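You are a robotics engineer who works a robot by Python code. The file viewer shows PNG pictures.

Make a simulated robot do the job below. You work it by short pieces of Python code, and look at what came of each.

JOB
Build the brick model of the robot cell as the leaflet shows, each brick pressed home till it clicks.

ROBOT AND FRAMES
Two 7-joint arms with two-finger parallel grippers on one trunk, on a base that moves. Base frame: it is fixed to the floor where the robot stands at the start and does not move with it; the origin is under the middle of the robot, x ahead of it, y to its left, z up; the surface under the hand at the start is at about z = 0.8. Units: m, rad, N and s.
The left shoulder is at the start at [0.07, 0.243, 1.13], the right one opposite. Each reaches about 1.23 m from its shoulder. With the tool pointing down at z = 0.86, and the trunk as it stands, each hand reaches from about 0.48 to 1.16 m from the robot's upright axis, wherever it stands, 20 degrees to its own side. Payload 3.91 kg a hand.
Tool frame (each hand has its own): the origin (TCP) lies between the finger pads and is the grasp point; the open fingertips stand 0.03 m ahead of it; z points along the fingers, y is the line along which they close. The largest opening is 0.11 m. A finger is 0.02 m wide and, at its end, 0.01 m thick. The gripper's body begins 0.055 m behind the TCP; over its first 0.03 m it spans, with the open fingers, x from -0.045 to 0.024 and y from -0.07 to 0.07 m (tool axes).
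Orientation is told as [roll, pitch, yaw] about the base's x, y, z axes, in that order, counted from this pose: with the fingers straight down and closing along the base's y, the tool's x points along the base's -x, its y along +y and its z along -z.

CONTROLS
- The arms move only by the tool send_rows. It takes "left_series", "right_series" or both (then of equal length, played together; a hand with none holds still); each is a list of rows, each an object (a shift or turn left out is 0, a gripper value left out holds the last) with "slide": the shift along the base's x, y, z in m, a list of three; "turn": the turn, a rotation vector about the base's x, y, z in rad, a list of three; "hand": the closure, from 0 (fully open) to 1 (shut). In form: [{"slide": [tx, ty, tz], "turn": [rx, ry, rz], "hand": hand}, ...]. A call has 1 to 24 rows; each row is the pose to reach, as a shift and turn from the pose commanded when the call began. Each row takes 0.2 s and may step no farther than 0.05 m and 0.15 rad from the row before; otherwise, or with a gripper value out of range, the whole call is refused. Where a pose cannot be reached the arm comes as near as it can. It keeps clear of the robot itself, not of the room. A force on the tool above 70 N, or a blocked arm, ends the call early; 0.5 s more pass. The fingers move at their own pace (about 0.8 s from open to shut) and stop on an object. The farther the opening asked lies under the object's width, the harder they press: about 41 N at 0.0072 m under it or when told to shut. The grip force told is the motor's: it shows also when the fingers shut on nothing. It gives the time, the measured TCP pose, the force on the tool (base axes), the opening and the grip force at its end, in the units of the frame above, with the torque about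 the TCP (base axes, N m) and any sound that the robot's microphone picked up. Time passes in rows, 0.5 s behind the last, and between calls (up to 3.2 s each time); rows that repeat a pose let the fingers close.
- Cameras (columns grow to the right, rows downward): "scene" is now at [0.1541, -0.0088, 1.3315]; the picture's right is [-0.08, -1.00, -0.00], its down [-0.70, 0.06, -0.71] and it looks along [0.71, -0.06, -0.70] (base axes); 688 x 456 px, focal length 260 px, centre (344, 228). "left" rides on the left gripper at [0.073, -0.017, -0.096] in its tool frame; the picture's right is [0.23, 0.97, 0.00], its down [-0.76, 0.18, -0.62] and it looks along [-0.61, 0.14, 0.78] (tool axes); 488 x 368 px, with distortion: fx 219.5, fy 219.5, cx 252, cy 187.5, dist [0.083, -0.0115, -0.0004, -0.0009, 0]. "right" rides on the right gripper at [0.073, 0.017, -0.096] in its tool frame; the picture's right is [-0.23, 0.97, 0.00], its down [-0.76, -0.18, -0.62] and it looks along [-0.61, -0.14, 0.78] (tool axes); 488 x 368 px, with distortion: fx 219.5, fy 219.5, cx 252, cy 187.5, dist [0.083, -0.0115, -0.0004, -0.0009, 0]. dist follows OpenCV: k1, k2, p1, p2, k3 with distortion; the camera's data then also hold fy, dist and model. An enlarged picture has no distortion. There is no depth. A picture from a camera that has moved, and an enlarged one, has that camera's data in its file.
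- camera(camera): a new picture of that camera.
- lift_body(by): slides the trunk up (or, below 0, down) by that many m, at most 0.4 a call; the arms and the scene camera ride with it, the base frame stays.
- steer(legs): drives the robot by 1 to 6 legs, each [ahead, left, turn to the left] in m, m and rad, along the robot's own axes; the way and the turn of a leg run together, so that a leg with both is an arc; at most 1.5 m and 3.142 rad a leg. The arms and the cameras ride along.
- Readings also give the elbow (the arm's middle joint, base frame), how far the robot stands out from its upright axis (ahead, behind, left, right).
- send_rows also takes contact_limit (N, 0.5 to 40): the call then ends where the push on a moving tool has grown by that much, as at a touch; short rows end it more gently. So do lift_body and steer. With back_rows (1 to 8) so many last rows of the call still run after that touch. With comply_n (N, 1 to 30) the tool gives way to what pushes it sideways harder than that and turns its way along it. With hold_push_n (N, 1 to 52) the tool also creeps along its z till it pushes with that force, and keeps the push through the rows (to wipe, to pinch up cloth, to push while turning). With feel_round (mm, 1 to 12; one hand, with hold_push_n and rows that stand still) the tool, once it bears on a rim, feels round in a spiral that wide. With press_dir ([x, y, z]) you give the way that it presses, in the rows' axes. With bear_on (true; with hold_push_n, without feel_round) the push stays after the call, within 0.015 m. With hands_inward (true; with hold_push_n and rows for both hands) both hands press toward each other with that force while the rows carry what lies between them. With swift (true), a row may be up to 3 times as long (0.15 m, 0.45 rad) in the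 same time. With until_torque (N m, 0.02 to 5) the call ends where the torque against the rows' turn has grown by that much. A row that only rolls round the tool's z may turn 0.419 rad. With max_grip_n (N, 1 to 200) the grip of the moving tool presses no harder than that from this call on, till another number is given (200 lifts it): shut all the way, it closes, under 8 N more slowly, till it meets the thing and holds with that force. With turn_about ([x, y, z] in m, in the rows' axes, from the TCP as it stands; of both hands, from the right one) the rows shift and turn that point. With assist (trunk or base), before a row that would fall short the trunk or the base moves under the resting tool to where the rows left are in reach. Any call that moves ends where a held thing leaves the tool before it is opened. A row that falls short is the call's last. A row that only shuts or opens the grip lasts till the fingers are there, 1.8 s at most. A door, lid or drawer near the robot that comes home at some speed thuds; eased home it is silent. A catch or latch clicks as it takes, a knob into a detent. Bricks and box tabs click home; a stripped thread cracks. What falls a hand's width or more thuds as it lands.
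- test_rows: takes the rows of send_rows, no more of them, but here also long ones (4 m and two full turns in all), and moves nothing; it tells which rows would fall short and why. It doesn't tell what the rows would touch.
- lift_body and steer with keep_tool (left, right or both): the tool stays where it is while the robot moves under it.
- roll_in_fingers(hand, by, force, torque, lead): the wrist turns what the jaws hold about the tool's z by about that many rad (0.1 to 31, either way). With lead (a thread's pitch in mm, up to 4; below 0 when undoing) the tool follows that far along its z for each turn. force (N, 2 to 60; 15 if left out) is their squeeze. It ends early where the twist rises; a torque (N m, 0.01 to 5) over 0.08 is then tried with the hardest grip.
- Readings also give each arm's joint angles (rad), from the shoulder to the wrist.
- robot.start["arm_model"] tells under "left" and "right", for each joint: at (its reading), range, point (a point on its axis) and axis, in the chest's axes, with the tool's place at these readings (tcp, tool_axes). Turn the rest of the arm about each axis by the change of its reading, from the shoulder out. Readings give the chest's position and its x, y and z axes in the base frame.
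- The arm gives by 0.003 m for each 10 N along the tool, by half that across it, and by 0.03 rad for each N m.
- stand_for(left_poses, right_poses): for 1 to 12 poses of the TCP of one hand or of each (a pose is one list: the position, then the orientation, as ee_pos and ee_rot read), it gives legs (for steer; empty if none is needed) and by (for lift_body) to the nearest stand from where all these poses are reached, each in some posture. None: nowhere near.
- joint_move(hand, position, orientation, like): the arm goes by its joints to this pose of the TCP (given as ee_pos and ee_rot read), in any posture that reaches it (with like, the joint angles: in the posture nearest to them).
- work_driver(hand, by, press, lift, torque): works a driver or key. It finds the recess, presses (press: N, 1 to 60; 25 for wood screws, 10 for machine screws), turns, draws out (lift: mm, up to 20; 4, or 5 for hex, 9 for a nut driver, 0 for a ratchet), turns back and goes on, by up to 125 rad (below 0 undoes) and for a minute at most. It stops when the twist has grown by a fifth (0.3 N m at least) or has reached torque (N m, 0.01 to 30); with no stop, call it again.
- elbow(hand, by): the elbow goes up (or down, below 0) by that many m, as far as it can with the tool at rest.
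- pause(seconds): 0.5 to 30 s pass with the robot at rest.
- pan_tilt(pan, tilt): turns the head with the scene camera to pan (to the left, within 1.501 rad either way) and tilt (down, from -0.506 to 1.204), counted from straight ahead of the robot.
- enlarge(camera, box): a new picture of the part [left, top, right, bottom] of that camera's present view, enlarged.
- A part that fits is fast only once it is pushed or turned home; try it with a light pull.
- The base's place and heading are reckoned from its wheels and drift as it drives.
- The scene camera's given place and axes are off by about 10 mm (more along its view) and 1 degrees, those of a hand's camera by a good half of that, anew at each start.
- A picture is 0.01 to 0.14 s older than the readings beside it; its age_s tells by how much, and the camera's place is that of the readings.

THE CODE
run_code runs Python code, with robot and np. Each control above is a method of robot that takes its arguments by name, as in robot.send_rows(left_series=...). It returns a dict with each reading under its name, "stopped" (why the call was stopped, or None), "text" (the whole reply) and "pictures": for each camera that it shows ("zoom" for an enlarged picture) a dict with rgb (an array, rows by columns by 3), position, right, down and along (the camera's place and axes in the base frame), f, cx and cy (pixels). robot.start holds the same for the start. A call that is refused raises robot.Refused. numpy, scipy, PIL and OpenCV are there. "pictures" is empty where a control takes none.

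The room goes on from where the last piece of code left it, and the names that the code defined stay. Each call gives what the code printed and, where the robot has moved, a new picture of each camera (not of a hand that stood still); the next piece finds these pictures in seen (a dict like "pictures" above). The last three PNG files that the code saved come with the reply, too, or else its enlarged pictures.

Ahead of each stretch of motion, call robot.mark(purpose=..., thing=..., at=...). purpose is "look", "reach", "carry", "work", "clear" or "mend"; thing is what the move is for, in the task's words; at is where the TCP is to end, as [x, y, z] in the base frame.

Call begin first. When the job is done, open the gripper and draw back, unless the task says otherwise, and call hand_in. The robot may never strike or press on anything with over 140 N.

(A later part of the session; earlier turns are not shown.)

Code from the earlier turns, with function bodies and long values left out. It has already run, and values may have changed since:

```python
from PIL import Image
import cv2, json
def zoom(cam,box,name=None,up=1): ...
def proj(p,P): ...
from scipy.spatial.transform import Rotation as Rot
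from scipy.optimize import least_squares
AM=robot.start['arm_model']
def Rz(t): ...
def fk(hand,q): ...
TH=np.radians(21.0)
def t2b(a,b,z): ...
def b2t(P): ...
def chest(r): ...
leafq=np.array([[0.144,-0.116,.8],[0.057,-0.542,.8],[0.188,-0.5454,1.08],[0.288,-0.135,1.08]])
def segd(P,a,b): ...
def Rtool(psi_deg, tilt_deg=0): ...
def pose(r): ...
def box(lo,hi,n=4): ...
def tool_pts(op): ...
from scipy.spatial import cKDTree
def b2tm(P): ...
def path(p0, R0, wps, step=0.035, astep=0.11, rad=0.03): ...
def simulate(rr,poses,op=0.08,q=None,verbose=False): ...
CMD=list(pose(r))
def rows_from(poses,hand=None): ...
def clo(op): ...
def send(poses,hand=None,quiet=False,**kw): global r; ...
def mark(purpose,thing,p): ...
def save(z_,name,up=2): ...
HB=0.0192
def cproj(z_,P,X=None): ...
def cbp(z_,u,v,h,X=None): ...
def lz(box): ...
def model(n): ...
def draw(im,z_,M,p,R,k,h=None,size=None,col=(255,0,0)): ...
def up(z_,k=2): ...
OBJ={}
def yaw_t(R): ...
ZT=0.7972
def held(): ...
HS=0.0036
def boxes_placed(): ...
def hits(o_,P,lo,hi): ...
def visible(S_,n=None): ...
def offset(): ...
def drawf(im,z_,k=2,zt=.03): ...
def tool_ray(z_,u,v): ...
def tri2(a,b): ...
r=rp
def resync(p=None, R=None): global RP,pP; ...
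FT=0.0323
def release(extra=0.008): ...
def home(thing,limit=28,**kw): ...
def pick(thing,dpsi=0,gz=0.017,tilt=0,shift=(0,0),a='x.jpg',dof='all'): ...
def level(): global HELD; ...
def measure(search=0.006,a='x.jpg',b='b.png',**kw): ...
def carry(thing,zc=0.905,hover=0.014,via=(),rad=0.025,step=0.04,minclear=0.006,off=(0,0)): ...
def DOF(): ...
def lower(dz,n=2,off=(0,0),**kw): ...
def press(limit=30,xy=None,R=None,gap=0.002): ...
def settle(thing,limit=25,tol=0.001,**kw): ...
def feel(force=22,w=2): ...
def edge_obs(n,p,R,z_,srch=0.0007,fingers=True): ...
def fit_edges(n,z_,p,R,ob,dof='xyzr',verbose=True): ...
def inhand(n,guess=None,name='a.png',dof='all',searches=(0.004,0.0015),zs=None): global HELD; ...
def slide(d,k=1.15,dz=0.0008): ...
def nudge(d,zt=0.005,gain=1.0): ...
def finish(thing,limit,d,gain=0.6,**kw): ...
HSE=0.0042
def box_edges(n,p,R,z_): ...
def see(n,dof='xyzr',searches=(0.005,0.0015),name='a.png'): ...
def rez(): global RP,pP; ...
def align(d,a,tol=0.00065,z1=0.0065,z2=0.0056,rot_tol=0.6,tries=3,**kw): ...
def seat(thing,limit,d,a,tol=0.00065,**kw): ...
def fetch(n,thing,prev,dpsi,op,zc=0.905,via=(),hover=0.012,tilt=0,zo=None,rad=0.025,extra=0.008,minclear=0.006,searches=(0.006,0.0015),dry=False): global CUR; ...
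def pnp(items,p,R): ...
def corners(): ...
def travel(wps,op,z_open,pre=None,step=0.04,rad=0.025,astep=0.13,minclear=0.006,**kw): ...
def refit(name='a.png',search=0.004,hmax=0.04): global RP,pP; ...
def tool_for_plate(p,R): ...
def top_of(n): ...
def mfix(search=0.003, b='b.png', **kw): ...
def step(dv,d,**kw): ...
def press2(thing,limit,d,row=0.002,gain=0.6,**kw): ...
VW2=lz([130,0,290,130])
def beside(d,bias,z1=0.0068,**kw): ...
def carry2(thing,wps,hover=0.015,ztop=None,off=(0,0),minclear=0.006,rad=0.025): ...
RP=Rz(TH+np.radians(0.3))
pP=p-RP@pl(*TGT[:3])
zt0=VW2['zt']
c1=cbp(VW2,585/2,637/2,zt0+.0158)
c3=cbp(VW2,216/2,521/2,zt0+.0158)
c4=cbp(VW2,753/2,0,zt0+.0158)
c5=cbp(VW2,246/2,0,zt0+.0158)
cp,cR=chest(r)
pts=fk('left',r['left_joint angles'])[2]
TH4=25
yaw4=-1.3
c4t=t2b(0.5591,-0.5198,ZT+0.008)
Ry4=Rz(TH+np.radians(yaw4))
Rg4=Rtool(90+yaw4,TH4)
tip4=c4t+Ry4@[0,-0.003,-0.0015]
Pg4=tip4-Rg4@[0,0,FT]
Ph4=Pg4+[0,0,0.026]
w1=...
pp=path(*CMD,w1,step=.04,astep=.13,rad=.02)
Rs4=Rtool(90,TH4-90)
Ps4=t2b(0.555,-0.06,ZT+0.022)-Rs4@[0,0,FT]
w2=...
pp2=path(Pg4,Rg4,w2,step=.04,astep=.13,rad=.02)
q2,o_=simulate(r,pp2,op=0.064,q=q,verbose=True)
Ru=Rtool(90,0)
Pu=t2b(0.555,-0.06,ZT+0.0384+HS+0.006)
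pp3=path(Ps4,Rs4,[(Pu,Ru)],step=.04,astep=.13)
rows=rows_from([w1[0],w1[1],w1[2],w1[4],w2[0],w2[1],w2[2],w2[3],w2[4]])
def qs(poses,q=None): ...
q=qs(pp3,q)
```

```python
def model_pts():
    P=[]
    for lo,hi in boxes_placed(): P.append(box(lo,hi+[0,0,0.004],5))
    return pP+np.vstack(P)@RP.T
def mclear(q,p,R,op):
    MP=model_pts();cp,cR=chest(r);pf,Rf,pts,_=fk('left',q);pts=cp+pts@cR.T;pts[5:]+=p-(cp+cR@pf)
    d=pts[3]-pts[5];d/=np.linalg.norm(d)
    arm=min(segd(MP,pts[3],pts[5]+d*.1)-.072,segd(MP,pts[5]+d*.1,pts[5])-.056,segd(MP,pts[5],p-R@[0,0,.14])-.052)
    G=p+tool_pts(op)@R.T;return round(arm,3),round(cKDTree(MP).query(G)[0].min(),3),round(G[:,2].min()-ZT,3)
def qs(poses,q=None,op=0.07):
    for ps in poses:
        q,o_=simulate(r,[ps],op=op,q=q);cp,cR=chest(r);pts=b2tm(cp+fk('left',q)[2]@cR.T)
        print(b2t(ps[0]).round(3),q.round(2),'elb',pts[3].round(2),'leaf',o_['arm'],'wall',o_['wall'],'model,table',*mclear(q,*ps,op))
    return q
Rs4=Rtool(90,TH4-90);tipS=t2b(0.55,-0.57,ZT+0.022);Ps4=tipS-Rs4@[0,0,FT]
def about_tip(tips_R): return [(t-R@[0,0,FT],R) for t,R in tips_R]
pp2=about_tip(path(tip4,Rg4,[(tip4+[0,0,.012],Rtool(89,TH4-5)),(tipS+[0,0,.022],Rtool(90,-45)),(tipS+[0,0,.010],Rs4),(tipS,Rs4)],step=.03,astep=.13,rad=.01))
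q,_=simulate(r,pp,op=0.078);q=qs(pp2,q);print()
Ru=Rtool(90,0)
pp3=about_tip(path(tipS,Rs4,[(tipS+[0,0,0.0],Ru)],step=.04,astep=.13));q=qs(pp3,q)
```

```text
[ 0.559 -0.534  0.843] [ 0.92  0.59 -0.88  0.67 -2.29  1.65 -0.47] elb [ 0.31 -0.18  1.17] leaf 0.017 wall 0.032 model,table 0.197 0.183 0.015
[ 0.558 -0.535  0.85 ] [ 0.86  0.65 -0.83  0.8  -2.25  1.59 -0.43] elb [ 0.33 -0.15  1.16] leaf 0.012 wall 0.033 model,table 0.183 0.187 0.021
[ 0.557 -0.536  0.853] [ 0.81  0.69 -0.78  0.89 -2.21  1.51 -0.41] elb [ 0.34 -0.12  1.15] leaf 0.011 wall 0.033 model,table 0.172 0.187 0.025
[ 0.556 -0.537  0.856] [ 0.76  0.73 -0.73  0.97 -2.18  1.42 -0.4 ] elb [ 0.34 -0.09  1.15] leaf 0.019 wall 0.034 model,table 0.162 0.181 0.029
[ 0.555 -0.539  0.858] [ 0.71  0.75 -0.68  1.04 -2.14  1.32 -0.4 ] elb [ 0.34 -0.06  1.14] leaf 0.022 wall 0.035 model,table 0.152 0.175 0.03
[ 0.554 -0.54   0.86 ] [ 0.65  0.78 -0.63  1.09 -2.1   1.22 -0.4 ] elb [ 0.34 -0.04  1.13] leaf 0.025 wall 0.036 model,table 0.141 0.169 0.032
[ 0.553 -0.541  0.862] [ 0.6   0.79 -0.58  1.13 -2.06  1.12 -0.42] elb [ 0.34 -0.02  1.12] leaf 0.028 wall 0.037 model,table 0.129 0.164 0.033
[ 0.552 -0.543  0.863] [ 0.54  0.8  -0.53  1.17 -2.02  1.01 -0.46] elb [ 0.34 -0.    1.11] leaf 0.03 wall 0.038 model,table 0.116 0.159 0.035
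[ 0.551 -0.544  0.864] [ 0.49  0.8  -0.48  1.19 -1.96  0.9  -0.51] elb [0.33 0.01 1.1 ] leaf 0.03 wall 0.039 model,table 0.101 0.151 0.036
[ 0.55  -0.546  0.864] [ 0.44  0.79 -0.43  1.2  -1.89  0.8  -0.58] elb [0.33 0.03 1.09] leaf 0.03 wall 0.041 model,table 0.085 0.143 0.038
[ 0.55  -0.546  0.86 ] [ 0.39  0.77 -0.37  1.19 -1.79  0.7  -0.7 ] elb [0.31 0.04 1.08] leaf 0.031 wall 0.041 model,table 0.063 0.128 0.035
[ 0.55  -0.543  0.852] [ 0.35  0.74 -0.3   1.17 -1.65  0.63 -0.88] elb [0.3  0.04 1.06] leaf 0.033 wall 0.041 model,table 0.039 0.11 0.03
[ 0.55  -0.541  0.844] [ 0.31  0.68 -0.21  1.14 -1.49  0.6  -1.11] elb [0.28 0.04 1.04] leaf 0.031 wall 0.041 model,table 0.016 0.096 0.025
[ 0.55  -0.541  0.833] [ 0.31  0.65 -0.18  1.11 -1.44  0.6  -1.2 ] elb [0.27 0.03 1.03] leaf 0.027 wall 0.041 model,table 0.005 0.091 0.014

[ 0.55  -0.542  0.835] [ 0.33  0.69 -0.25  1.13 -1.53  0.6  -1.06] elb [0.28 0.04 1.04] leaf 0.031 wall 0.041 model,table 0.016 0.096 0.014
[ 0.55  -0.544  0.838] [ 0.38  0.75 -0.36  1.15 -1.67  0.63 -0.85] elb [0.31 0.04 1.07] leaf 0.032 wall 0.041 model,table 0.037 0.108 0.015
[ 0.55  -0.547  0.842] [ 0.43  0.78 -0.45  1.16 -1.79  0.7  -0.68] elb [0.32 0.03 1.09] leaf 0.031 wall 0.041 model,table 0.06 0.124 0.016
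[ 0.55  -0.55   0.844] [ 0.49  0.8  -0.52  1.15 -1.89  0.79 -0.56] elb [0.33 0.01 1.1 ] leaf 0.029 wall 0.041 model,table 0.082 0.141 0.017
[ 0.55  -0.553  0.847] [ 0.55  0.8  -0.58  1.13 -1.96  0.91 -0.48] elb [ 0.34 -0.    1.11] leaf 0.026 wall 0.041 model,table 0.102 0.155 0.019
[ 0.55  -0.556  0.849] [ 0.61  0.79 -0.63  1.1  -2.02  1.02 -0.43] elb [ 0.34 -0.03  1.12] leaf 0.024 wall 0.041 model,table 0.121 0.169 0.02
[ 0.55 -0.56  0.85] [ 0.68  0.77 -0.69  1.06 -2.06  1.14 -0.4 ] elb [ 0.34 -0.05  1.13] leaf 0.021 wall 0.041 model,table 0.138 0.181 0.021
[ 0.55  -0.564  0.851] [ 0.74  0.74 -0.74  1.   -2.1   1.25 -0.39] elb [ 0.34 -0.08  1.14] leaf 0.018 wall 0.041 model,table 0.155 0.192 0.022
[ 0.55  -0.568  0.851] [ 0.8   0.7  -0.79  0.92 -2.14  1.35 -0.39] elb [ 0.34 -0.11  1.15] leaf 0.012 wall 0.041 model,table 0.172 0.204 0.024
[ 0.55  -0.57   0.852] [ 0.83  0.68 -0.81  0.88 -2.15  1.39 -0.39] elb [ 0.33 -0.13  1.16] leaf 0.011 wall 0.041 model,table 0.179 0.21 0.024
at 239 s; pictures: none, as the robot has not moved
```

```python
q_pick,_=simulate(r,pp,op=0.078)
def trial(a_,b_,psi,th=TH4,verbose=False):
    Rs=Rtool(psi,th-90);tS=t2b(a_,b_,ZT+0.022);zc=0.05 if b_<-0.36 else 0.1
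    m=(tip4+tS)/2;m[2]=ZT+zc
    ps=about_tip(path(tip4,Rg4,[(tip4+Rz(TH)@[0,0.012,.025],Rtool(89,th-8)),(m,Rtool((89+psi)/2,-20)),(tS+[0,0,.035],Rtool(psi,th-82)),(tS,Rs)],step=.035,astep=.13,rad=.015))
    ps2=about_tip(path(tS,Rs,[(tS,Rtool(psi,0))],step=.04,astep=.13))
    if verbose: qs(ps+ps2,q_pick);return
    q=q_pick;out=[]
    for x in ps[3:]+ps2:
        q,o_=simulate(r,[x],op=.075,q=q);out.append([o_['arm'],o_['wall'],mclear(q,*x,.075)[0],o_['jl'],abs(q[5]),q[4]])
    out=np.array(out);print(a_,b_,psi,'leaf,wall,model,jl,q6',out.min(0)[:5].round(3),'q5 range',out[:,5].min().round(2),out[:,5].max().round(2))
for a_,b_ in[(0.53,-0.50),(0.52,-0.56),(0.52,-0.44),(0.43,-0.36),(0.46,-0.37),(0.42,-0.21),(0.55,-0.62)]:
    for psi in(90,105,115): trial(a_,b_,psi)
```

```text
0.53 -0.5 90 leaf,wall,model,jl,q6 [ 0.035  0.038 -0.011  0.56   0.538] q5 range -2.16 -1.39
0.53 -0.5 105 leaf,wall,model,jl,q6 [0.015 0.039 0.016 0.54  0.159] q5 range -2.22 -2.05
0.53 -0.5 115 leaf,wall,model,jl,q6 [0.019 0.038 0.021 0.15  0.292] q5 range -2.72 -2.15
0.52 -0.56 90 leaf,wall,model,jl,q6 [0.013 0.04  0.021 0.56  0.54 ] q5 range -2.17 -1.46
0.52 -0.56 105 leaf,wall,model,jl,q6 [-0.012  0.041  0.039  0.54   0.212] q5 range -2.27 -2.13
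0.52 -0.56 115 leaf,wall,model,jl,q6 [-0.01   0.041  0.054  0.1    0.32 ] q5 range -2.76 -2.16
0.52 -0.44 90 leaf,wall,model,jl,q6 [ 0.04   0.04  -0.023  0.56   0.497] q5 range -2.15 -1.32
0.52 -0.44 105 leaf,wall,model,jl,q6 [0.039 0.041 0.011 0.55  0.11 ] q5 range -2.21 -2.08
0.52 -0.44 115 leaf,wall,model,jl,q6 [0.039 0.041 0.019 0.12  0.272] q5 range -2.74 -2.13
0.43 -0.36 90 leaf,wall,model,jl,q6 [0.039 0.061 0.024 0.52  0.144] q5 range -2.13 -1.25
0.43 -0.36 105 leaf,wall,model,jl,q6 [0.023 0.061 0.057 0.22  0.153] q5 range -2.65 -2.07
0.43 -0.36 115 leaf,wall,model,jl,q6 [ 0.007  0.061  0.079 -0.18   0.305] q5 range -3.04 -2.11
0.46 -0.37 90 leaf,wall,model,jl,q6 [0.045 0.054 0.011 0.55  0.277] q5 range -2.14 -1.25
0.46 -0.37 105 leaf,wall,model,jl,q6 [0.042 0.055 0.033 0.36  0.127] q5 range -2.5 -2.08
0.46 -0.37 115 leaf,wall,model,jl,q6 [ 0.025  0.055  0.053 -0.08   0.284] q5 range -2.94 -2.12
0.42 -0.21 90 leaf,wall,model,jl,q6 [0.044 0.063 0.062 0.43  0.065] q5 range -2.1 -1.73
0.42 -0.21 105 leaf,wall,model,jl,q6 [0.046 0.064 0.085 0.05  0.019] q5 range -2.81 -2.0
0.42 -0.21 115 leaf,wall,model,jl,q6 [ 0.043  0.064  0.099 -0.27   0.148] q5 range -3.13 -2.03
0.55 -0.62 90 leaf,wall,model,jl,q6 [-0.008  0.033  0.032  0.56   0.613] q5 range -2.18 -1.48
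0.55 -0.62 105 leaf,wall,model,jl,q6 [-0.02   0.034  0.046  0.56   0.237] q5 range -2.27 -1.88
0.55 -0.62 115 leaf,wall,model,jl,q6 [-0.024  0.022  0.053  0.22   0.289] q5 range -2.65 -2.17
at 239 s; pictures: none, as the robot has not moved
```

```python
z=zoom('scene',[60,70,330,200]);im=np.array(Image.fromarray(z['rgb']).resize((z['rgb'].shape[1]*2,z['rgb'].shape[0]*2),Image.LANCZOS))
cp,cR=chest(r);pf,Rf,pts,_=fk('left',r['left_joint angles']);pts=cp+pts@cR.T;pts[5:]+=pose(r)[0]-(cp+cR@pf)
dd=pts[3]-pts[5];Lf=np.linalg.norm(dd);dd/=Lf;print(Lf)
for P,rad in[(pts[5],.052),(pts[5]+dd*.07,.056),(pts[5]+dd*.16,.072),(pts[5]+dd*.3,.072),(pts[3],.08),(pts[6],.052)]:
    uv=proj(z,P)[0]*2;dep=(P-np.array(z['position']))@np.array(z['along'])
    cv2.circle(im,tuple(int(x) for x in uv),int(rad/dep*z['f']*2),(255,0,0),1)
cv2.polylines(im,[(proj(z,np.array([t2b(*x) for x in leafq]))*2).astype(np.int32)],True,(255,255,0),1)
Image.fromarray(im).save('a.png');print(leafq)
```

```text
0.5075862089171225
[[ 0.1425 -0.108   0.8   ]
 [ 0.061  -0.55    0.8   ]
 [ 0.192  -0.5534  1.08  ]
 [ 0.295  -0.14    1.075 ]]
at 239 s; pictures: a.png
```

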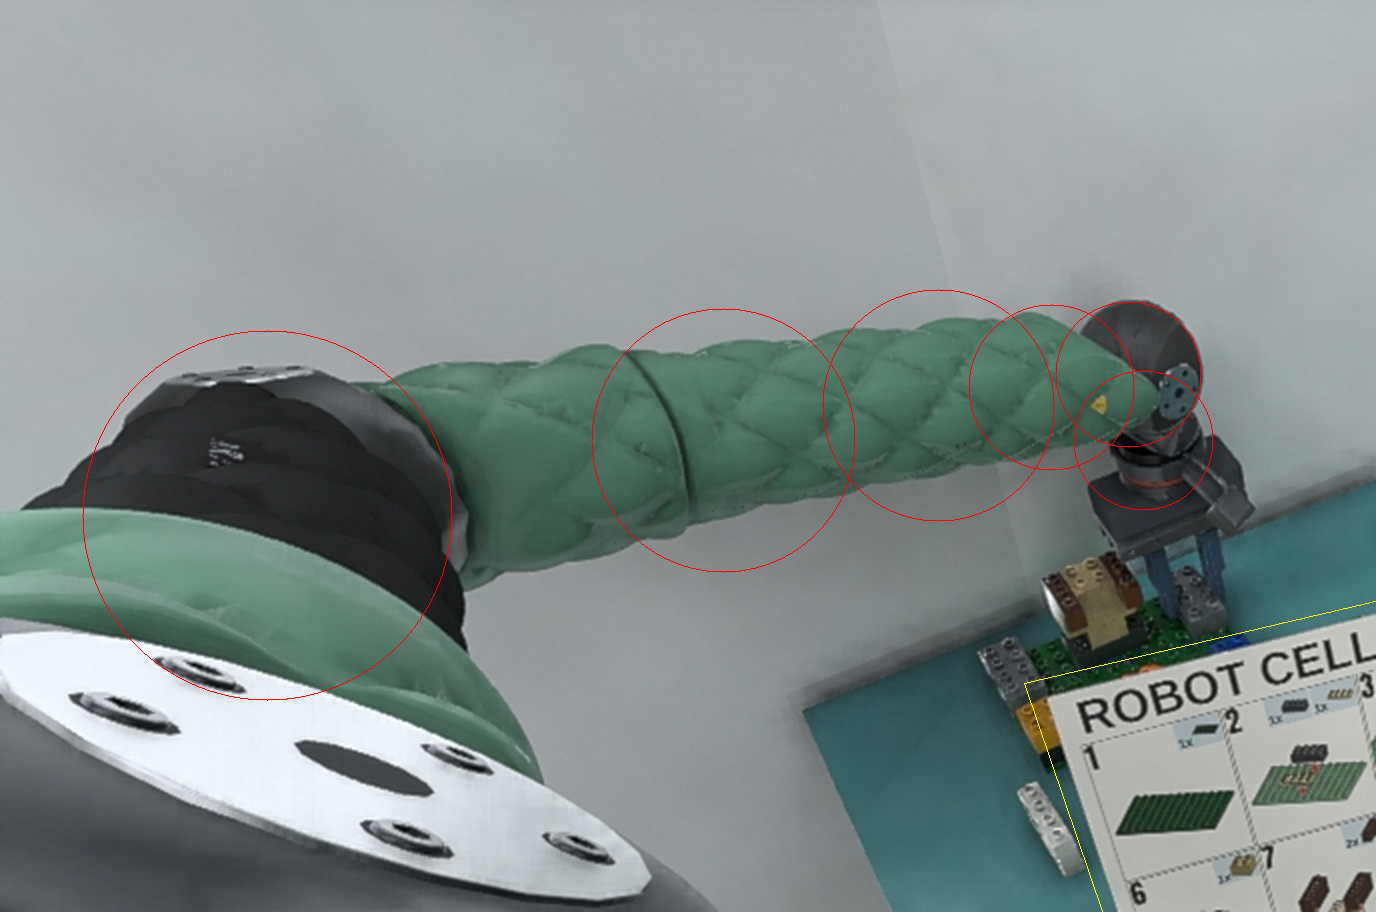

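```python
def mclear(q,p,R,op):
    MP=model_pts();cp,cR=chest(r);pf,Rf,pts,_=fk('left',q);pts=cp+pts@cR.T;pts[5:]+=p-(cp+cR@pf)
    arm=min(segd(MP,pts[3],pts[5])-.055,segd(MP,pts[5],p-R@[0,0,.14])-.052)
    G=p+tool_pts(op)@R.T;return round(arm,3),round(cKDTree(MP).query(G)[0].min(),3),round(G[:,2].min()-ZT,3)
TH4=26;UT=0.026
Rg4=Rtool(90+yaw4,TH4);tip4=c4t+Ry4@[0,0.0192-UT,-0.0015];Pg4=tip4-Rg4@[0,0,FT];Ph4=Pg4+[0,0,0.026]
w1=[(np.r_[CMD[0][:2],0.895],CMD[1]),(t2b(0.555,-0.40,0.90),Rtool(35,8)),(np.r_[Ph4[:2],Ph4[2]+.025],Rg4),(Ph4,Rg4),(Pg4,Rg4)]
pp=path(*CMD,w1,step=.04,astep=.13,rad=.02);q_pick,o_=simulate(r,pp,op=0.078);print(o_,q_pick)
def standpath(a_,b_,psi,th,tip0,R0):
    Rs=Rtool(psi,th-90);tS=t2b(a_,b_,ZT+UT)
    ps=about_tip(path(tip0,R0,[(tip0+Rz(TH)@[0,0.012,.035],Rtool(89,th-4)),(t2b((a_+.56)/2,-0.49,ZT+0.055),Rtool((89+psi)/2,-15)),(tS+[0,0,.015],Rtool(psi,th-87)),(tS,Rs)],step=.035,astep=.13,rad=.012))
    return ps,tS,Rs
def trial(a_,b_,psi,th=TH4,verbose=False):
    ps,tS,Rs=standpath(a_,b_,psi,th,tip4,Rg4)
    ps2=about_tip(path(tS,Rs,[(tS-[0,0,0.008],Rtool(psi,0))],step=.04,astep=.13))
    if verbose: qs(ps+ps2,q_pick);return
    q=q_pick;out=[]
    for x in ps+ps2:
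        q,o_=simulate(r,[x],op=.075,q=q);out.append([o_['arm'],o_['wall'],mclear(q,*x,.075)[0],o_['jl'],abs(q[5]),q[4]])
    out=np.array(out);print(a_,b_,psi,'leaf',out[:len(ps),0].min(),out[len(ps):,0].min(),'wall,model,jl,q6',out.min(0)[1:5].round(3))
for a_,b_ in[(0.535,-0.49),(0.535,-0.51),(0.535,-0.53),(0.555,-0.51),(0.555,-0.53)]:
    for psi in(91,97): trial(a_,b_,psi)
```

```text
{'arm': np.float64(0.024), 'grip': np.float64(0.227), 'wall': np.float64(0.02), 'jl': np.float64(0.25), 'sw': np.float64(-25.0), 'err': np.float64(0.0)} [ 0.9785  0.5027 -0.9317  0.4811 -2.3344  1.6538 -0.5299]
0.535 -0.49 91 leaf 0.02 0.04 wall,model,jl,q6 [ 0.032 -0.009  0.31   0.522]
0.535 -0.49 97 leaf 0.02 0.036 wall,model,jl,q6 [0.032 0.003 0.31  0.374]
0.535 -0.51 91 leaf 0.02 0.031 wall,model,jl,q6 [0.032 0.001 0.31  0.529]
0.535 -0.51 97 leaf 0.02 0.027 wall,model,jl,q6 [0.032 0.012 0.31  0.38 ]
0.535 -0.53 91 leaf 0.02 0.023 wall,model,jl,q6 [0.032 0.011 0.31  0.537]
0.535 -0.53 97 leaf 0.02 0.019 wall,model,jl,q6 [0.032 0.022 0.31  0.387]
0.555 -0.51 91 leaf 0.021 0.034 wall,model,jl,q6 [ 0.032 -0.005  0.31   0.568]
0.555 -0.51 97 leaf 0.021 0.031 wall,model,jl,q6 [0.032 0.002 0.31  0.428]
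0.555 -0.53 91 leaf 0.021 0.026 wall,model,jl,q6 [0.032 0.003 0.31  0.574]
0.555 -0.53 97 leaf 0.021 0.022 wall,model,jl,q6 [0.032 0.012 0.31  0.434]
at 239 s; pictures: none, as the robot has not moved
```

```python
mark('clear','grey 2x4 brick',CMD[0]+[0,0,.04])
ps,hs=release(0.006); send(ps,hs,quiet=True); assert not r['stopped']; print(r['left_force'],r['left_opening'])
mark('mend','window that lies on its side',Pg4)
w1=[(np.r_[CMD[0][:2],0.895],CMD[1]),(t2b(0.555,-0.40,0.90),Rtool(35,8)),(np.r_[Ph4[:2],Ph4[2]+.025],Rg4),(Ph4,Rg4)]
travel(w1,0.078,0.888,rad=0.02)
print(b2t(r['left_elbow']))
V4=lz([150,60,370,225]);save(V4,'a.png',2)
z=zoom('scene',[170,90,400,220],'b.png',1.5)
```

```text
[0.2, -0.4, 0.6] 0.037
sim 15 {'arm': 0.026, 'grip': 0.227, 'wall': 0.02, 'jl': 0.26, 'sw': -25.0, 'err': 0.0}
t 243.1 stop None tab [ 0.5565 -0.5432  0.8606] rpy [  0.34 -26.01  88.32] err mm [-1.1 -3.1  1.9] [-0.09  0.3  -0.23] 
  F [0.9, -0.1, 0.9] T [0.01, -0.01, 0.03] op 0.0776 gf 0.1 sw -23.0 chest z 1.4316 clear [0.03  0.315 0.034]
  > left joints allow a turn about the tool's z of: [2.443, -3.491]
  > stops so far: 2, the hardest at 123 N
[ 0.3096 -0.2045  1.1838]
at 243 s; pictures: scene, left, a.png, b.png
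```

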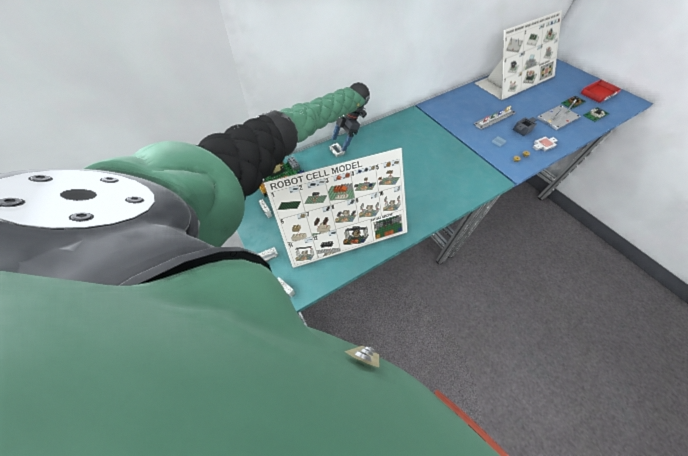

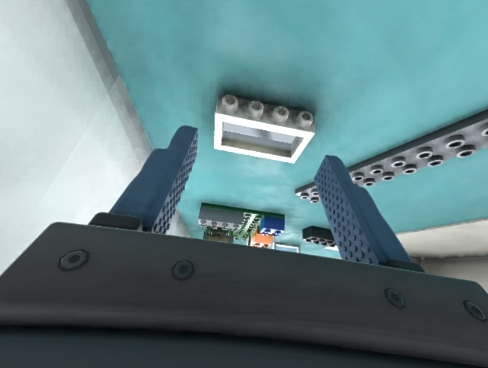

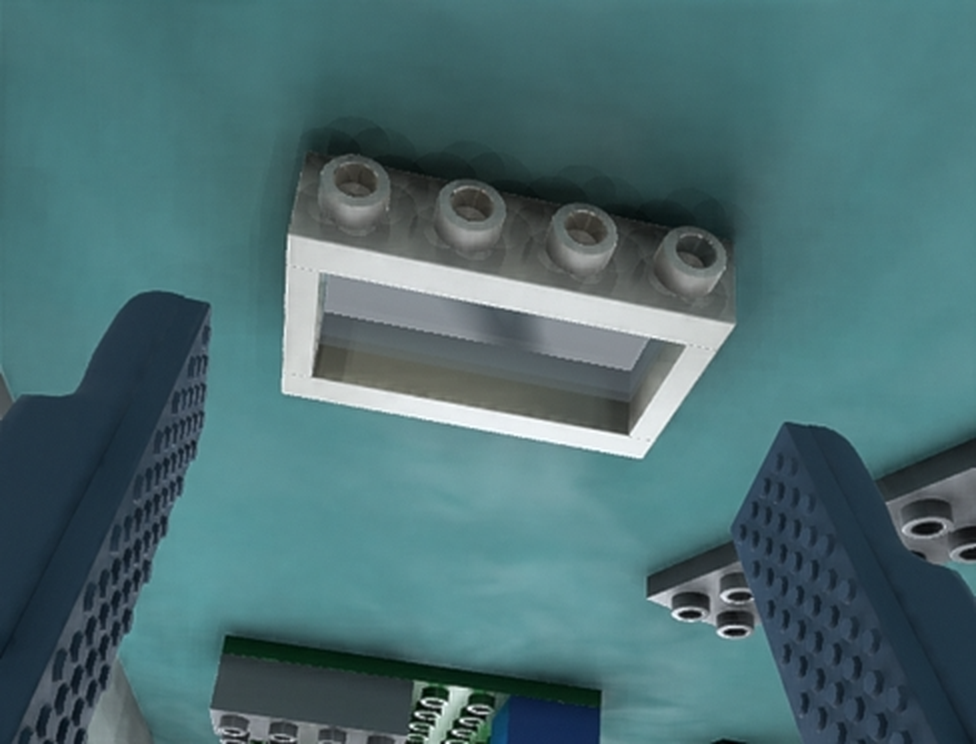

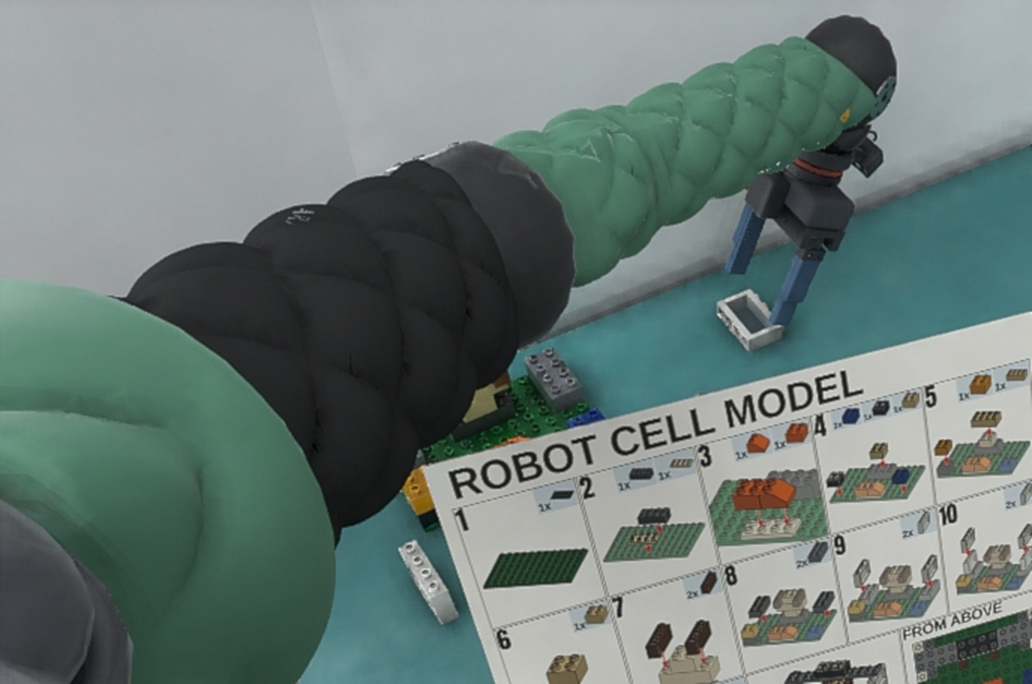

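```python
Rw=Ry4@np.array([[1,0,0],[0,0,-1],[0,1,0]],float);pw=c4t+Rw@[0,0,0.0192+HS]
X,Y=0.0318,0.0078
it=[((X,Y,-HSE),(288,235)),((-X,Y,-HSE),(735,324)),((X,Y,-.042),(282,392)),((-X,Y,-.042),(642,458)),((X,-Y,-HSE),(307,152)),((-X,-Y,-HSE),(733,241)),
    ((.024,0,0),(355,178)),((.008,0,0),(470,204)),((-.008,0,0),(583,229)),((-.024,0,0),(693,253))]
items=[(np.array(m),V4,np.array(u)/2) for m,u in it]
p_,R_=pnp(items,pw,Rw);print(b2t(p_-R_@[0,0,.0192+HS]),np.degrees(Rot.from_matrix(Rz(-TH)@R_@Rw.T@Rz(TH)).as_rotvec()))
def f(x): return np.concatenate([cproj(V4,pw+x[:3]+Rz(x[3])@Rw@m)[0]-uv for m,_,uv in items])
s=least_squares(f,np.zeros(4),x_scale=[1e-3]*3+[1e-2]);print(np.abs(s.fun).max(),Rz(-TH)@s.x[:3]*1e3,np.degrees(s.x[3]))
pw=pw+s.x[:3];Rw=Rz(s.x[3])@Rw;print(b2t(pw-Rw@[0,0,.0192+HS]),yaw_t(Rw))
```

```text
pnp 1.1396044504849385
[ 0.5588 -0.5173  0.8049] [0.1475 0.1126 1.0286]
1.2205619346054846 [ 0.0659  2.4442 -0.2469] 0.9490814450842632
[ 0.5588 -0.5174  0.805 ] -0.3509185549157371
at 243 s; pictures: none, as the robot has not moved
```

```python
c4t=pw-Rw@[0,0,.0192+HS];yaw4=yaw_t(Rw);Ry4=Rz(TH+np.radians(yaw4))
Rg4=Rtool(90+yaw4,TH4);tip4=c4t+Ry4@[0,0.0192-UT,-0.001];Pg4=tip4-Rg4@[0,0.0003,FT]
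mark('mend','window that lies on its side',Pg4)
pp=path(CMD[0],CMD[1],[(np.r_[Pg4[:2],Pg4[2]+.012],Rg4),(Pg4,Rg4)],step=0.02,rad=0.004)
q,o_=simulate(r,pp,op=0.078);print(o_);assert o_['arm']>0.015
send(pp+[pp[-1]]*2,[None]*(len(pp)+1)+[1.0])
CUR='W4';HELD=(CMD[1].T@(pw-CMD[0]),CMD[1].T@Rw)
V4=lz([150,60,370,225]);im=up(V4);p,R=held();draw(im,V4,model('W4'),p,R,2,0.0384,(4,1));save(im,'a.png',1)
```

```text
{'arm': np.float64(0.022), 'grip': np.float64(0.319), 'wall': np.float64(0.032), 'jl': np.float64(0.31), 'sw': np.float64(-23.0), 'err': np.float64(0.0)}
t 245.0 stop None tab [ 0.5553 -0.5422  0.8333] rpy [  0.52 -26.18  89.12] err mm [-2.  -5.   0.3] [ 0.01  0.5  -0.3 ] 
  F [0.2, -0.8, 1.3] T [-0.02, 0.05, 0.01] op 0.0625 gf 40.8 sw -23.0 chest z 1.4316 clear [0.024 0.324 0.035]
  > left_mean force: [-0.23, 0.03, 0.36]
  > left joints allow a turn about the tool's z of: [2.443, -3.491]
  > stops so far: 2, the hardest at 123 N
at 245 s; pictures: scene, left, a.png
```

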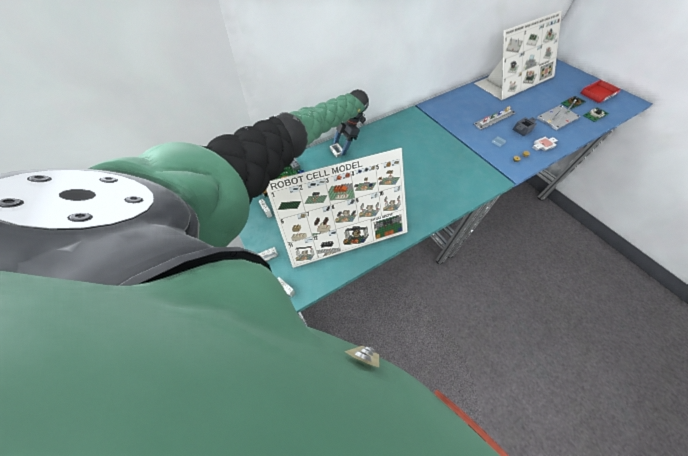

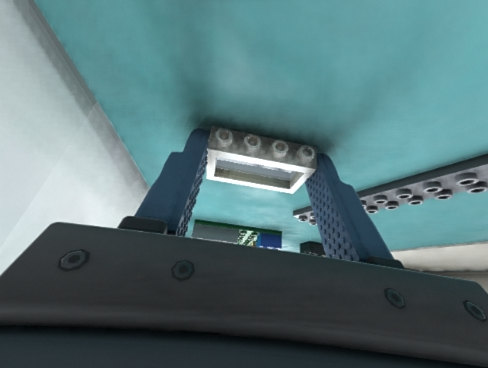

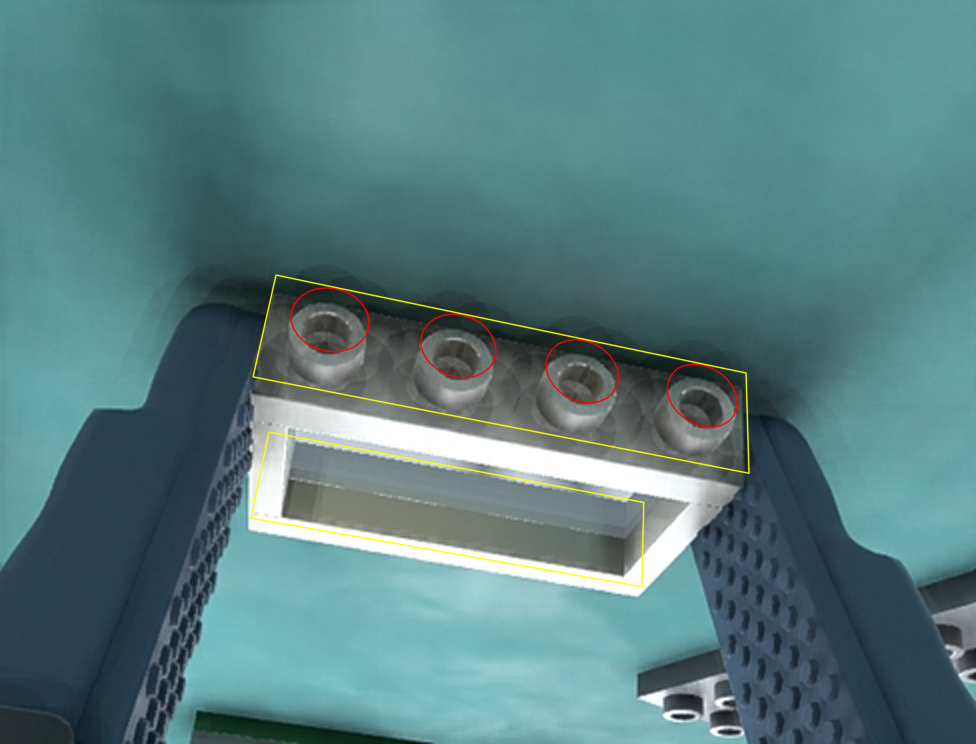

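```python
it=[((X,Y,-HSE),(252,392)),((-X,Y,-HSE),(742,484)),((X,Y,-.042),(248,529)),((-X,Y,-.042),(640,595)),
    ((.024,0,0),(327,329)),((.008,0,0),(454,355)),((-.008,0,0),(578,380)),((-.024,0,0),(699,403))]
items=[(np.array(m),V4,np.array(u)/2) for m,u in it]
s=least_squares(f,np.zeros(4),x_scale=[1e-3]*3+[1e-2]);print(np.abs(s.fun).max(),Rz(-TH)@s.x[:3]*1e3,np.degrees(s.x[3]))
pw=pw+s.x[:3];Rw=Rz(s.x[3])@Rw;HELD=(CMD[1].T@(pw-CMD[0]),CMD[1].T@Rw)
tipn=CMD[0]+CMD[1]@[0,0,FT];print('tip in window frame',(Rw.T@(tipn-pw)*1e3).round(1))
UT=0.042+(Rw.T@(tipn-pw))[2]
ps,tS,Rs=standpath(0.535,-0.525,98,TH4,tipn,CMD[1].copy())
ps=[x for x in ps if True];ps[-1]=(ps[-1][0]+[0,0,0.005],ps[-1][1])
pe=ps[-1];print('window at end',b2t(pe[0]+pe[1]@HELD[0]),np.degrees(Rot.from_matrix(Rz(-TH)@pe[1]@HELD[1]).as_euler('xyz')))
q=qs(ps,None)
print('lowest window corner',min((p_+R_@(HELD[0]+HELD[1]@[0,y_,z__]))[2]-ZT for p_,R_ in ps[1:] for y_ in(-.008,.008) for z__ in(-.042,0)))
```

```text
1.2546593407535056 [0.2978 0.5706 1.2089] 0.3031602420360195
tip in window frame [  0.1  -2.2 -15.4]
window at end [ 0.5347 -0.5228  0.8442] [-0.      0.3032  8.    ]
[ 0.559 -0.531  0.853] [ 0.93  0.61 -0.93  0.69 -2.26  1.69 -0.44] elb [ 0.32 -0.18  1.17] leaf 0.025 wall 0.032 model,table 0.218 0.178 0.024
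[ 0.558 -0.519  0.871] [ 0.87  0.7  -0.87  0.88 -2.21  1.66 -0.38] elb [ 0.34 -0.13  1.17] leaf 0.027 wall 0.033 model,table 0.206 0.171 0.042
[ 0.555 -0.511  0.875] [ 0.8   0.76 -0.82  1.   -2.17  1.58 -0.34] elb [ 0.35 -0.09  1.16] leaf 0.038 wall 0.036 model,table 0.193 0.167 0.046
[ 0.553 -0.503  0.878] [ 0.73  0.81 -0.76  1.1  -2.13  1.48 -0.3 ] elb [ 0.36 -0.05  1.16] leaf 0.047 wall 0.038 model,table 0.184 0.161 0.05
[ 0.551 -0.495  0.88 ] [ 0.66  0.86 -0.71  1.19 -2.1   1.38 -0.28] elb [ 0.36 -0.02  1.16] leaf 0.056 wall 0.04 model,table 0.174 0.156 0.052
[ 0.548 -0.486  0.882] [ 0.58  0.9  -0.65  1.26 -2.06  1.26 -0.26] elb [0.37 0.02 1.15] leaf 0.064 wall 0.042 model,table 0.165 0.142 0.054
[ 0.546 -0.482  0.882] [ 0.51  0.93 -0.6   1.31 -2.03  1.13 -0.25] elb [0.37 0.05 1.15] leaf 0.068 wall 0.045 model,table 0.153 0.129 0.053
[ 0.544 -0.484  0.878] [ 0.45  0.93 -0.56  1.35 -2.02  1.   -0.25] elb [0.36 0.07 1.14] leaf 0.066 wall 0.048 model,table 0.139 0.119 0.05
[ 0.541 -0.486  0.874] [ 0.39  0.94 -0.52  1.37 -2.    0.87 -0.27] elb [0.35 0.08 1.13] leaf 0.064 wall 0.051 model,table 0.121 0.109 0.046
[ 0.539 -0.488  0.87 ] [ 0.33  0.93 -0.47  1.38 -1.97  0.73 -0.3 ] elb [0.35 0.1  1.12] leaf 0.061 wall 0.055 model,table 0.102 0.101 0.043
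[ 0.536 -0.491  0.865] [ 0.28  0.91 -0.43  1.38 -1.93  0.6  -0.35] elb [0.34 0.11 1.11] leaf 0.058 wall 0.058 model,table 0.081 0.09 0.04
[ 0.534 -0.494  0.86 ] [ 0.24  0.89 -0.4   1.37 -1.84  0.47 -0.46] elb [0.32 0.11 1.1 ] leaf 0.057 wall 0.062 model,table 0.059 0.078 0.037
[ 0.531 -0.497  0.852] [ 0.2   0.85 -0.36  1.35 -1.66  0.35 -0.67] elb [0.31 0.12 1.08] leaf 0.058 wall 0.064 model,table 0.036 0.061 0.031
[ 0.531 -0.496  0.843] [ 0.18  0.81 -0.32  1.32 -1.52  0.33 -0.85] elb [0.3  0.11 1.06] leaf 0.058 wall 0.064 model,table 0.023 0.05 0.024
lowest window corner 0.005000834146952737
at 245 s; pictures: none, as the robot has not moved
```

```python
mark('mend','window that lies on its side',tS-Rs@[0,0,FT])
send(ps)
assert not r['stopped']
p0=CMD[0].copy();R0=CMD[1].copy()
send([(p0-[0,0,0.003*k],R0) for k in(1,2,3,4)],contact_limit=2.5)
if r['stopped']: CMD[0]=np.r_[p0[:2],r['left_ee_pos'][2]]
z=zoom('scene',[270,110,370,176],'b.png',1.5)
```

```text
t 248.3 stop None tab [ 0.5266 -0.4986  0.8438] rpy [-0.34 64.   97.32] err mm [-3.2 -3.8  0.9] [ 0.07 -0.13 -0.38] 
  F [0.4, -0.1, -0.6] T [-0.02, 0.01, 0.03] op 0.0625 gf 41.3 sw -30.0 chest z 1.4332 clear [0.053 0.272 0.07 ]
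  > left joints allow a turn about the tool's z of: [2.094, -6.109]
  > stops so far: 2, the hardest at 123 N
t 249.4 stop stopped in row 3 (left hand): the force on the tool changed by as much as was asked; the commanded pose now lies on the row's line, as far along as the tool got tab [ 0.5276 -0.4994  0.8387] rpy [-0.06 64.   97.54] err mm [-2.  -4.2  7.8] [ 0.01 -0.02 -0.4 ] 
  F [-0.3, -0.1, 0.9] T [-0.01, 0.05, -0.01] op 0.0625 gf 41.4 sw -30.0 chest z 1.4331 clear [0.053 0.276 0.069]
  > left joints allow a turn about the tool's z of: [2.094, -6.109]
  > stops so far: 2, the hardest at 123 N
  > stopped in row 3 (left hand): the force on the tool changed by as much as was asked; the commanded pose now lies on the row's line, as far along as the tool got
at 249 s; pictures: scene, left, b.png
```

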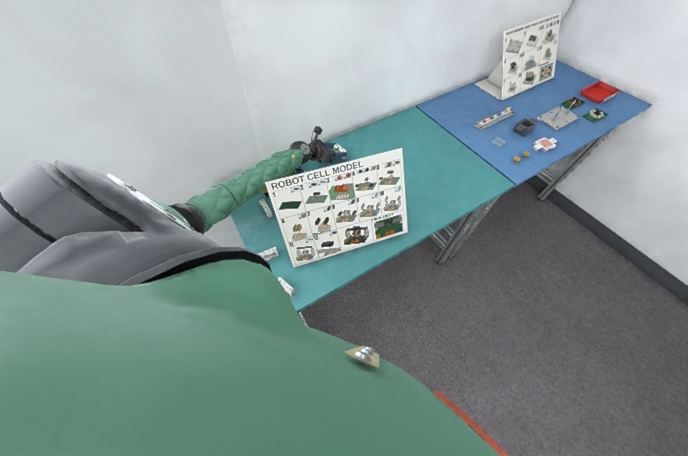

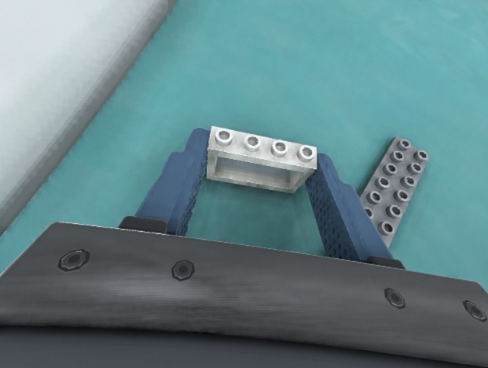

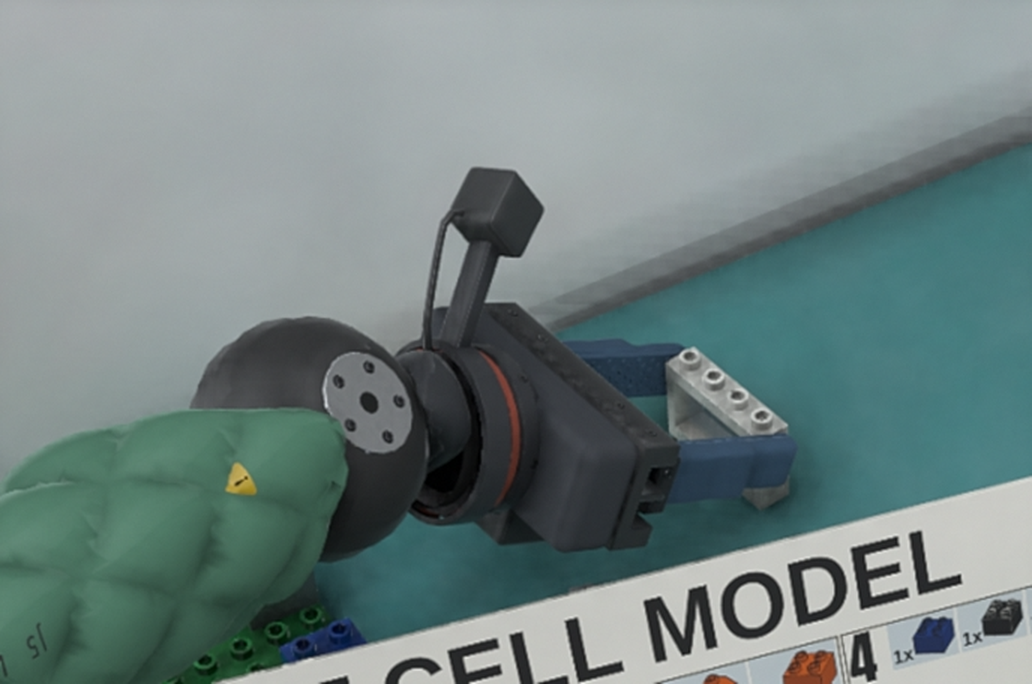

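```python
p,R=held();p=np.r_[p[:2],ZT+0.0384+HS];R=Rz(TH+np.radians(7.7));OBJ['W4']=[p,R]
Ru=Rtool(97.7,0);GZW=0.006;Pu=p+[0,0,GZW]
mark('mend','window',Pu)
send([(CMD[0].copy(),CMD[1].copy())],[clo(0.076)],quiet=True);print(r['left_opening'],r['left_force'])
t0=CMD[0]+CMD[1]@[0,0,FT];t1=Pu+Ru@[0,0,FT]
ps=about_tip(path(t0,CMD[1],[((t0+t1)/2+[0,0,0.004],Rtool(97.7,-32)),(t1,Ru)],step=.04,astep=.13))
q,o_=simulate(r,ps,op=0.076);print(o_);assert o_['arm']>0.012
send(ps)
z_=see('W4',searches=(0.005,0.0015))
print('window in tool',CMD[1].T@(OBJ['W4'][0]-CMD[0])*1e3)
```

```text
0.0766 [-0.4, -0.2, 0.3]
{'arm': np.float64(0.021), 'grip': np.float64(0.274), 'wall': np.float64(0.053), 'jl': np.float64(0.6), 'sw': np.float64(-25.0), 'err': np.float64(0.0)}
t 252.5 stop None tab [ 0.5326 -0.5255  0.8468] rpy [ 0.34  0.4  97.43] err mm [-1.  -3.2  1.6] [-0.52  0.11 -0.27] 
  F [0.4, 0.4, 0.3] T [0.03, -0.02, -0.03] op 0.0766 gf 0.2 sw -25.0 chest z 1.4327 clear [0.021 0.282 0.055]
  > left joints allow a turn about the tool's z of: [2.793, -3.491]
  > stops so far: 2, the hardest at 123 N
  n 4/4/4 med 0.022 sc 0.69 tab [ 533.115  -520.1813  838.9276] rpy [0.   0.   8.22]
  edges [('top0-1', -0.01), ('top0-1', -0.01), ('top0+1', -0.03), ('top0+1', -0.03), ('bot1-1', 0.03), ('bot1-1', 0.02), ('top1+1', -0.01), ('top1+1', 0.03)]
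  -> W4 [ 533.1746 -520.096   838.9149] 8.32
window in tool [-2.8955  1.1346  6.2851]
at 252 s; pictures: scene, left, a.png
```

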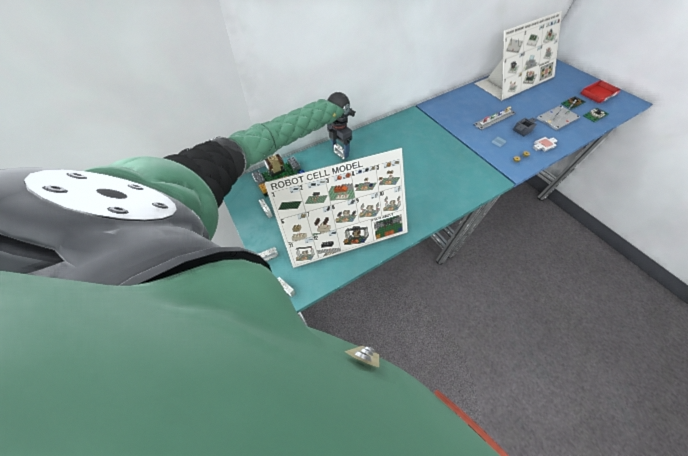

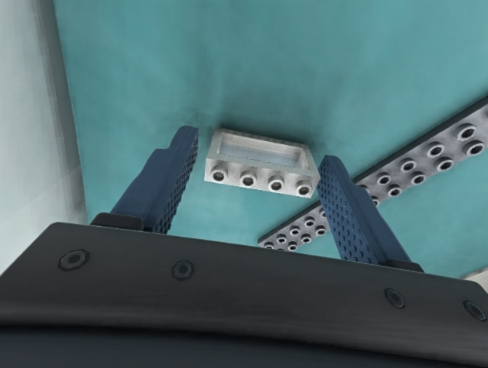

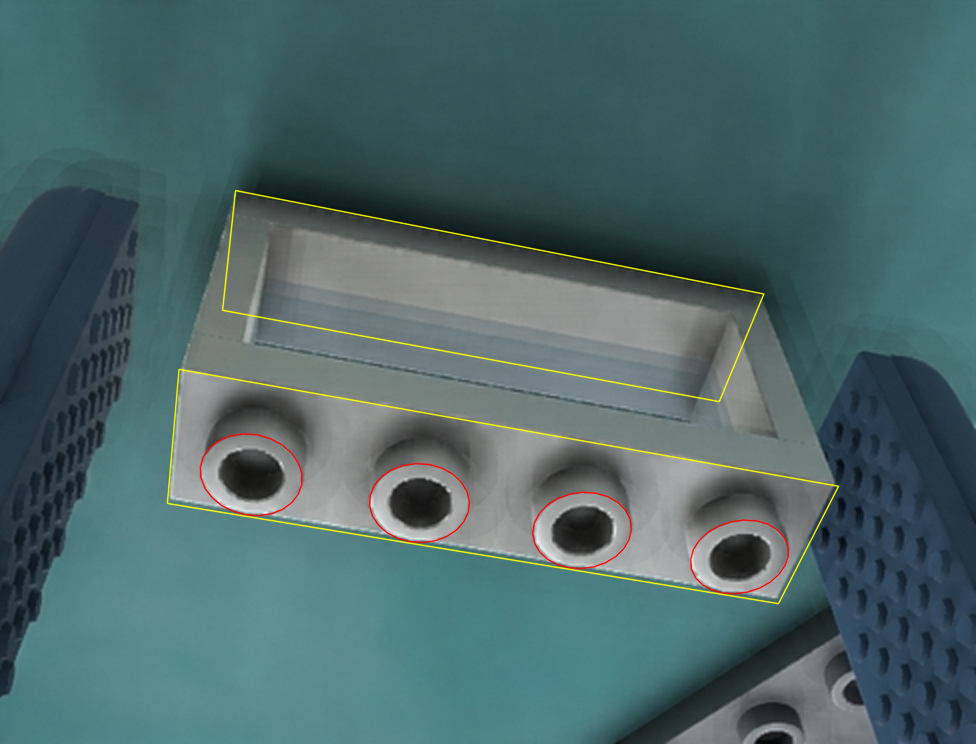

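```python
VP=lz([245,70,488,253]);save(VP,'c.png',2)
p,R=OBJ['W4'];Rg=Rtool(yaw_t(R)+90,0);Pg=p+[0,0,GZW]-Rg@[0,0.0003,0]
mark('reach','window',Pg)
send([(Pg,Rg)]*3,[None,None,1.0]);inhand('W4',guess=OBJ['W4'],name='x.jpg',dof='xyzr')
assert 0.060<r['left_opening']<0.065
TGT=(11,5.5,3*HB,0)
carry('window',zc=0.885,hover=0.014)
d,a=measure(a='a.png',b='b.png')
```

```text
t 254.1 stop None tab [ 0.5317 -0.5228  0.8457] rpy [ 0.4   0.11 98.06] err mm [-0.7 -3.2  0.8] [-0.3   0.29 -0.26] 
  F [0.3, 0.4, -0.6] T [-0.01, -0.06, 0.0] op 0.0626 gf 40.7 sw -25.0 chest z 1.4327 clear [0.022 0.281 0.055]
  > left_mean force: [0.1, -0.03, 0.01]
  > left joints allow a turn about the tool's z of: [2.793, -3.491]
  > stops so far: 2, the hardest at 123 N
  edges [('bot1-1', 0.01), ('bot1-1', -0.03), ('top1+1', -0.0), ('top1+1', 0.05)]
  studs 4 [-0.88  0.31  5.94] in tool mm [-0.78  0.28  5.79] rpy [0.   0.   8.22]
sim 8 {'arm': 0.032, 'grip': 0.261, 'wall': 0.013, 'jl': 0.55, 'sw': -7.0, 'err': 0.0}
t 256.3 stop None tab [ 0.5757 -0.3249  0.8855] rpy [ 0.29  0.34 90.33] err mm [-1.4 -2.4  1.1] [-0.42  0.14 -0.1 ] 
  F [-0.3, 0.5, 0.0] T [0.0, -0.03, 0.01] op 0.0626 gf 40.8 sw -7.0 chest z 1.4316 clear [0.134 0.263 0.015]
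  > left joints allow a turn about the tool's z of: [2.618, -3.84]
  > stops so far: 2, the hardest at 123 N
  edges [('bot1-1', -0.0), ('bot1-1', -0.02), ('top1+1', 0.02), ('top1+1', 0.08)]
  studs 4 [-0.88  0.34  5.99] in tool mm [-0.72  0.3   5.73] rpy [0.   0.   0.39]
  n 9/9/9 med 0.045 sc 0.73 tab [ 545.1197 -233.8802  807.9241] rpy [ 0.21 -0.35  0.13]
offset of underside from home mm [ 0.38 -0.49 13.26] deg [-0.21  0.35  0.26]
at 256 s; pictures: scene, left, c.png, a.png, b.png
```

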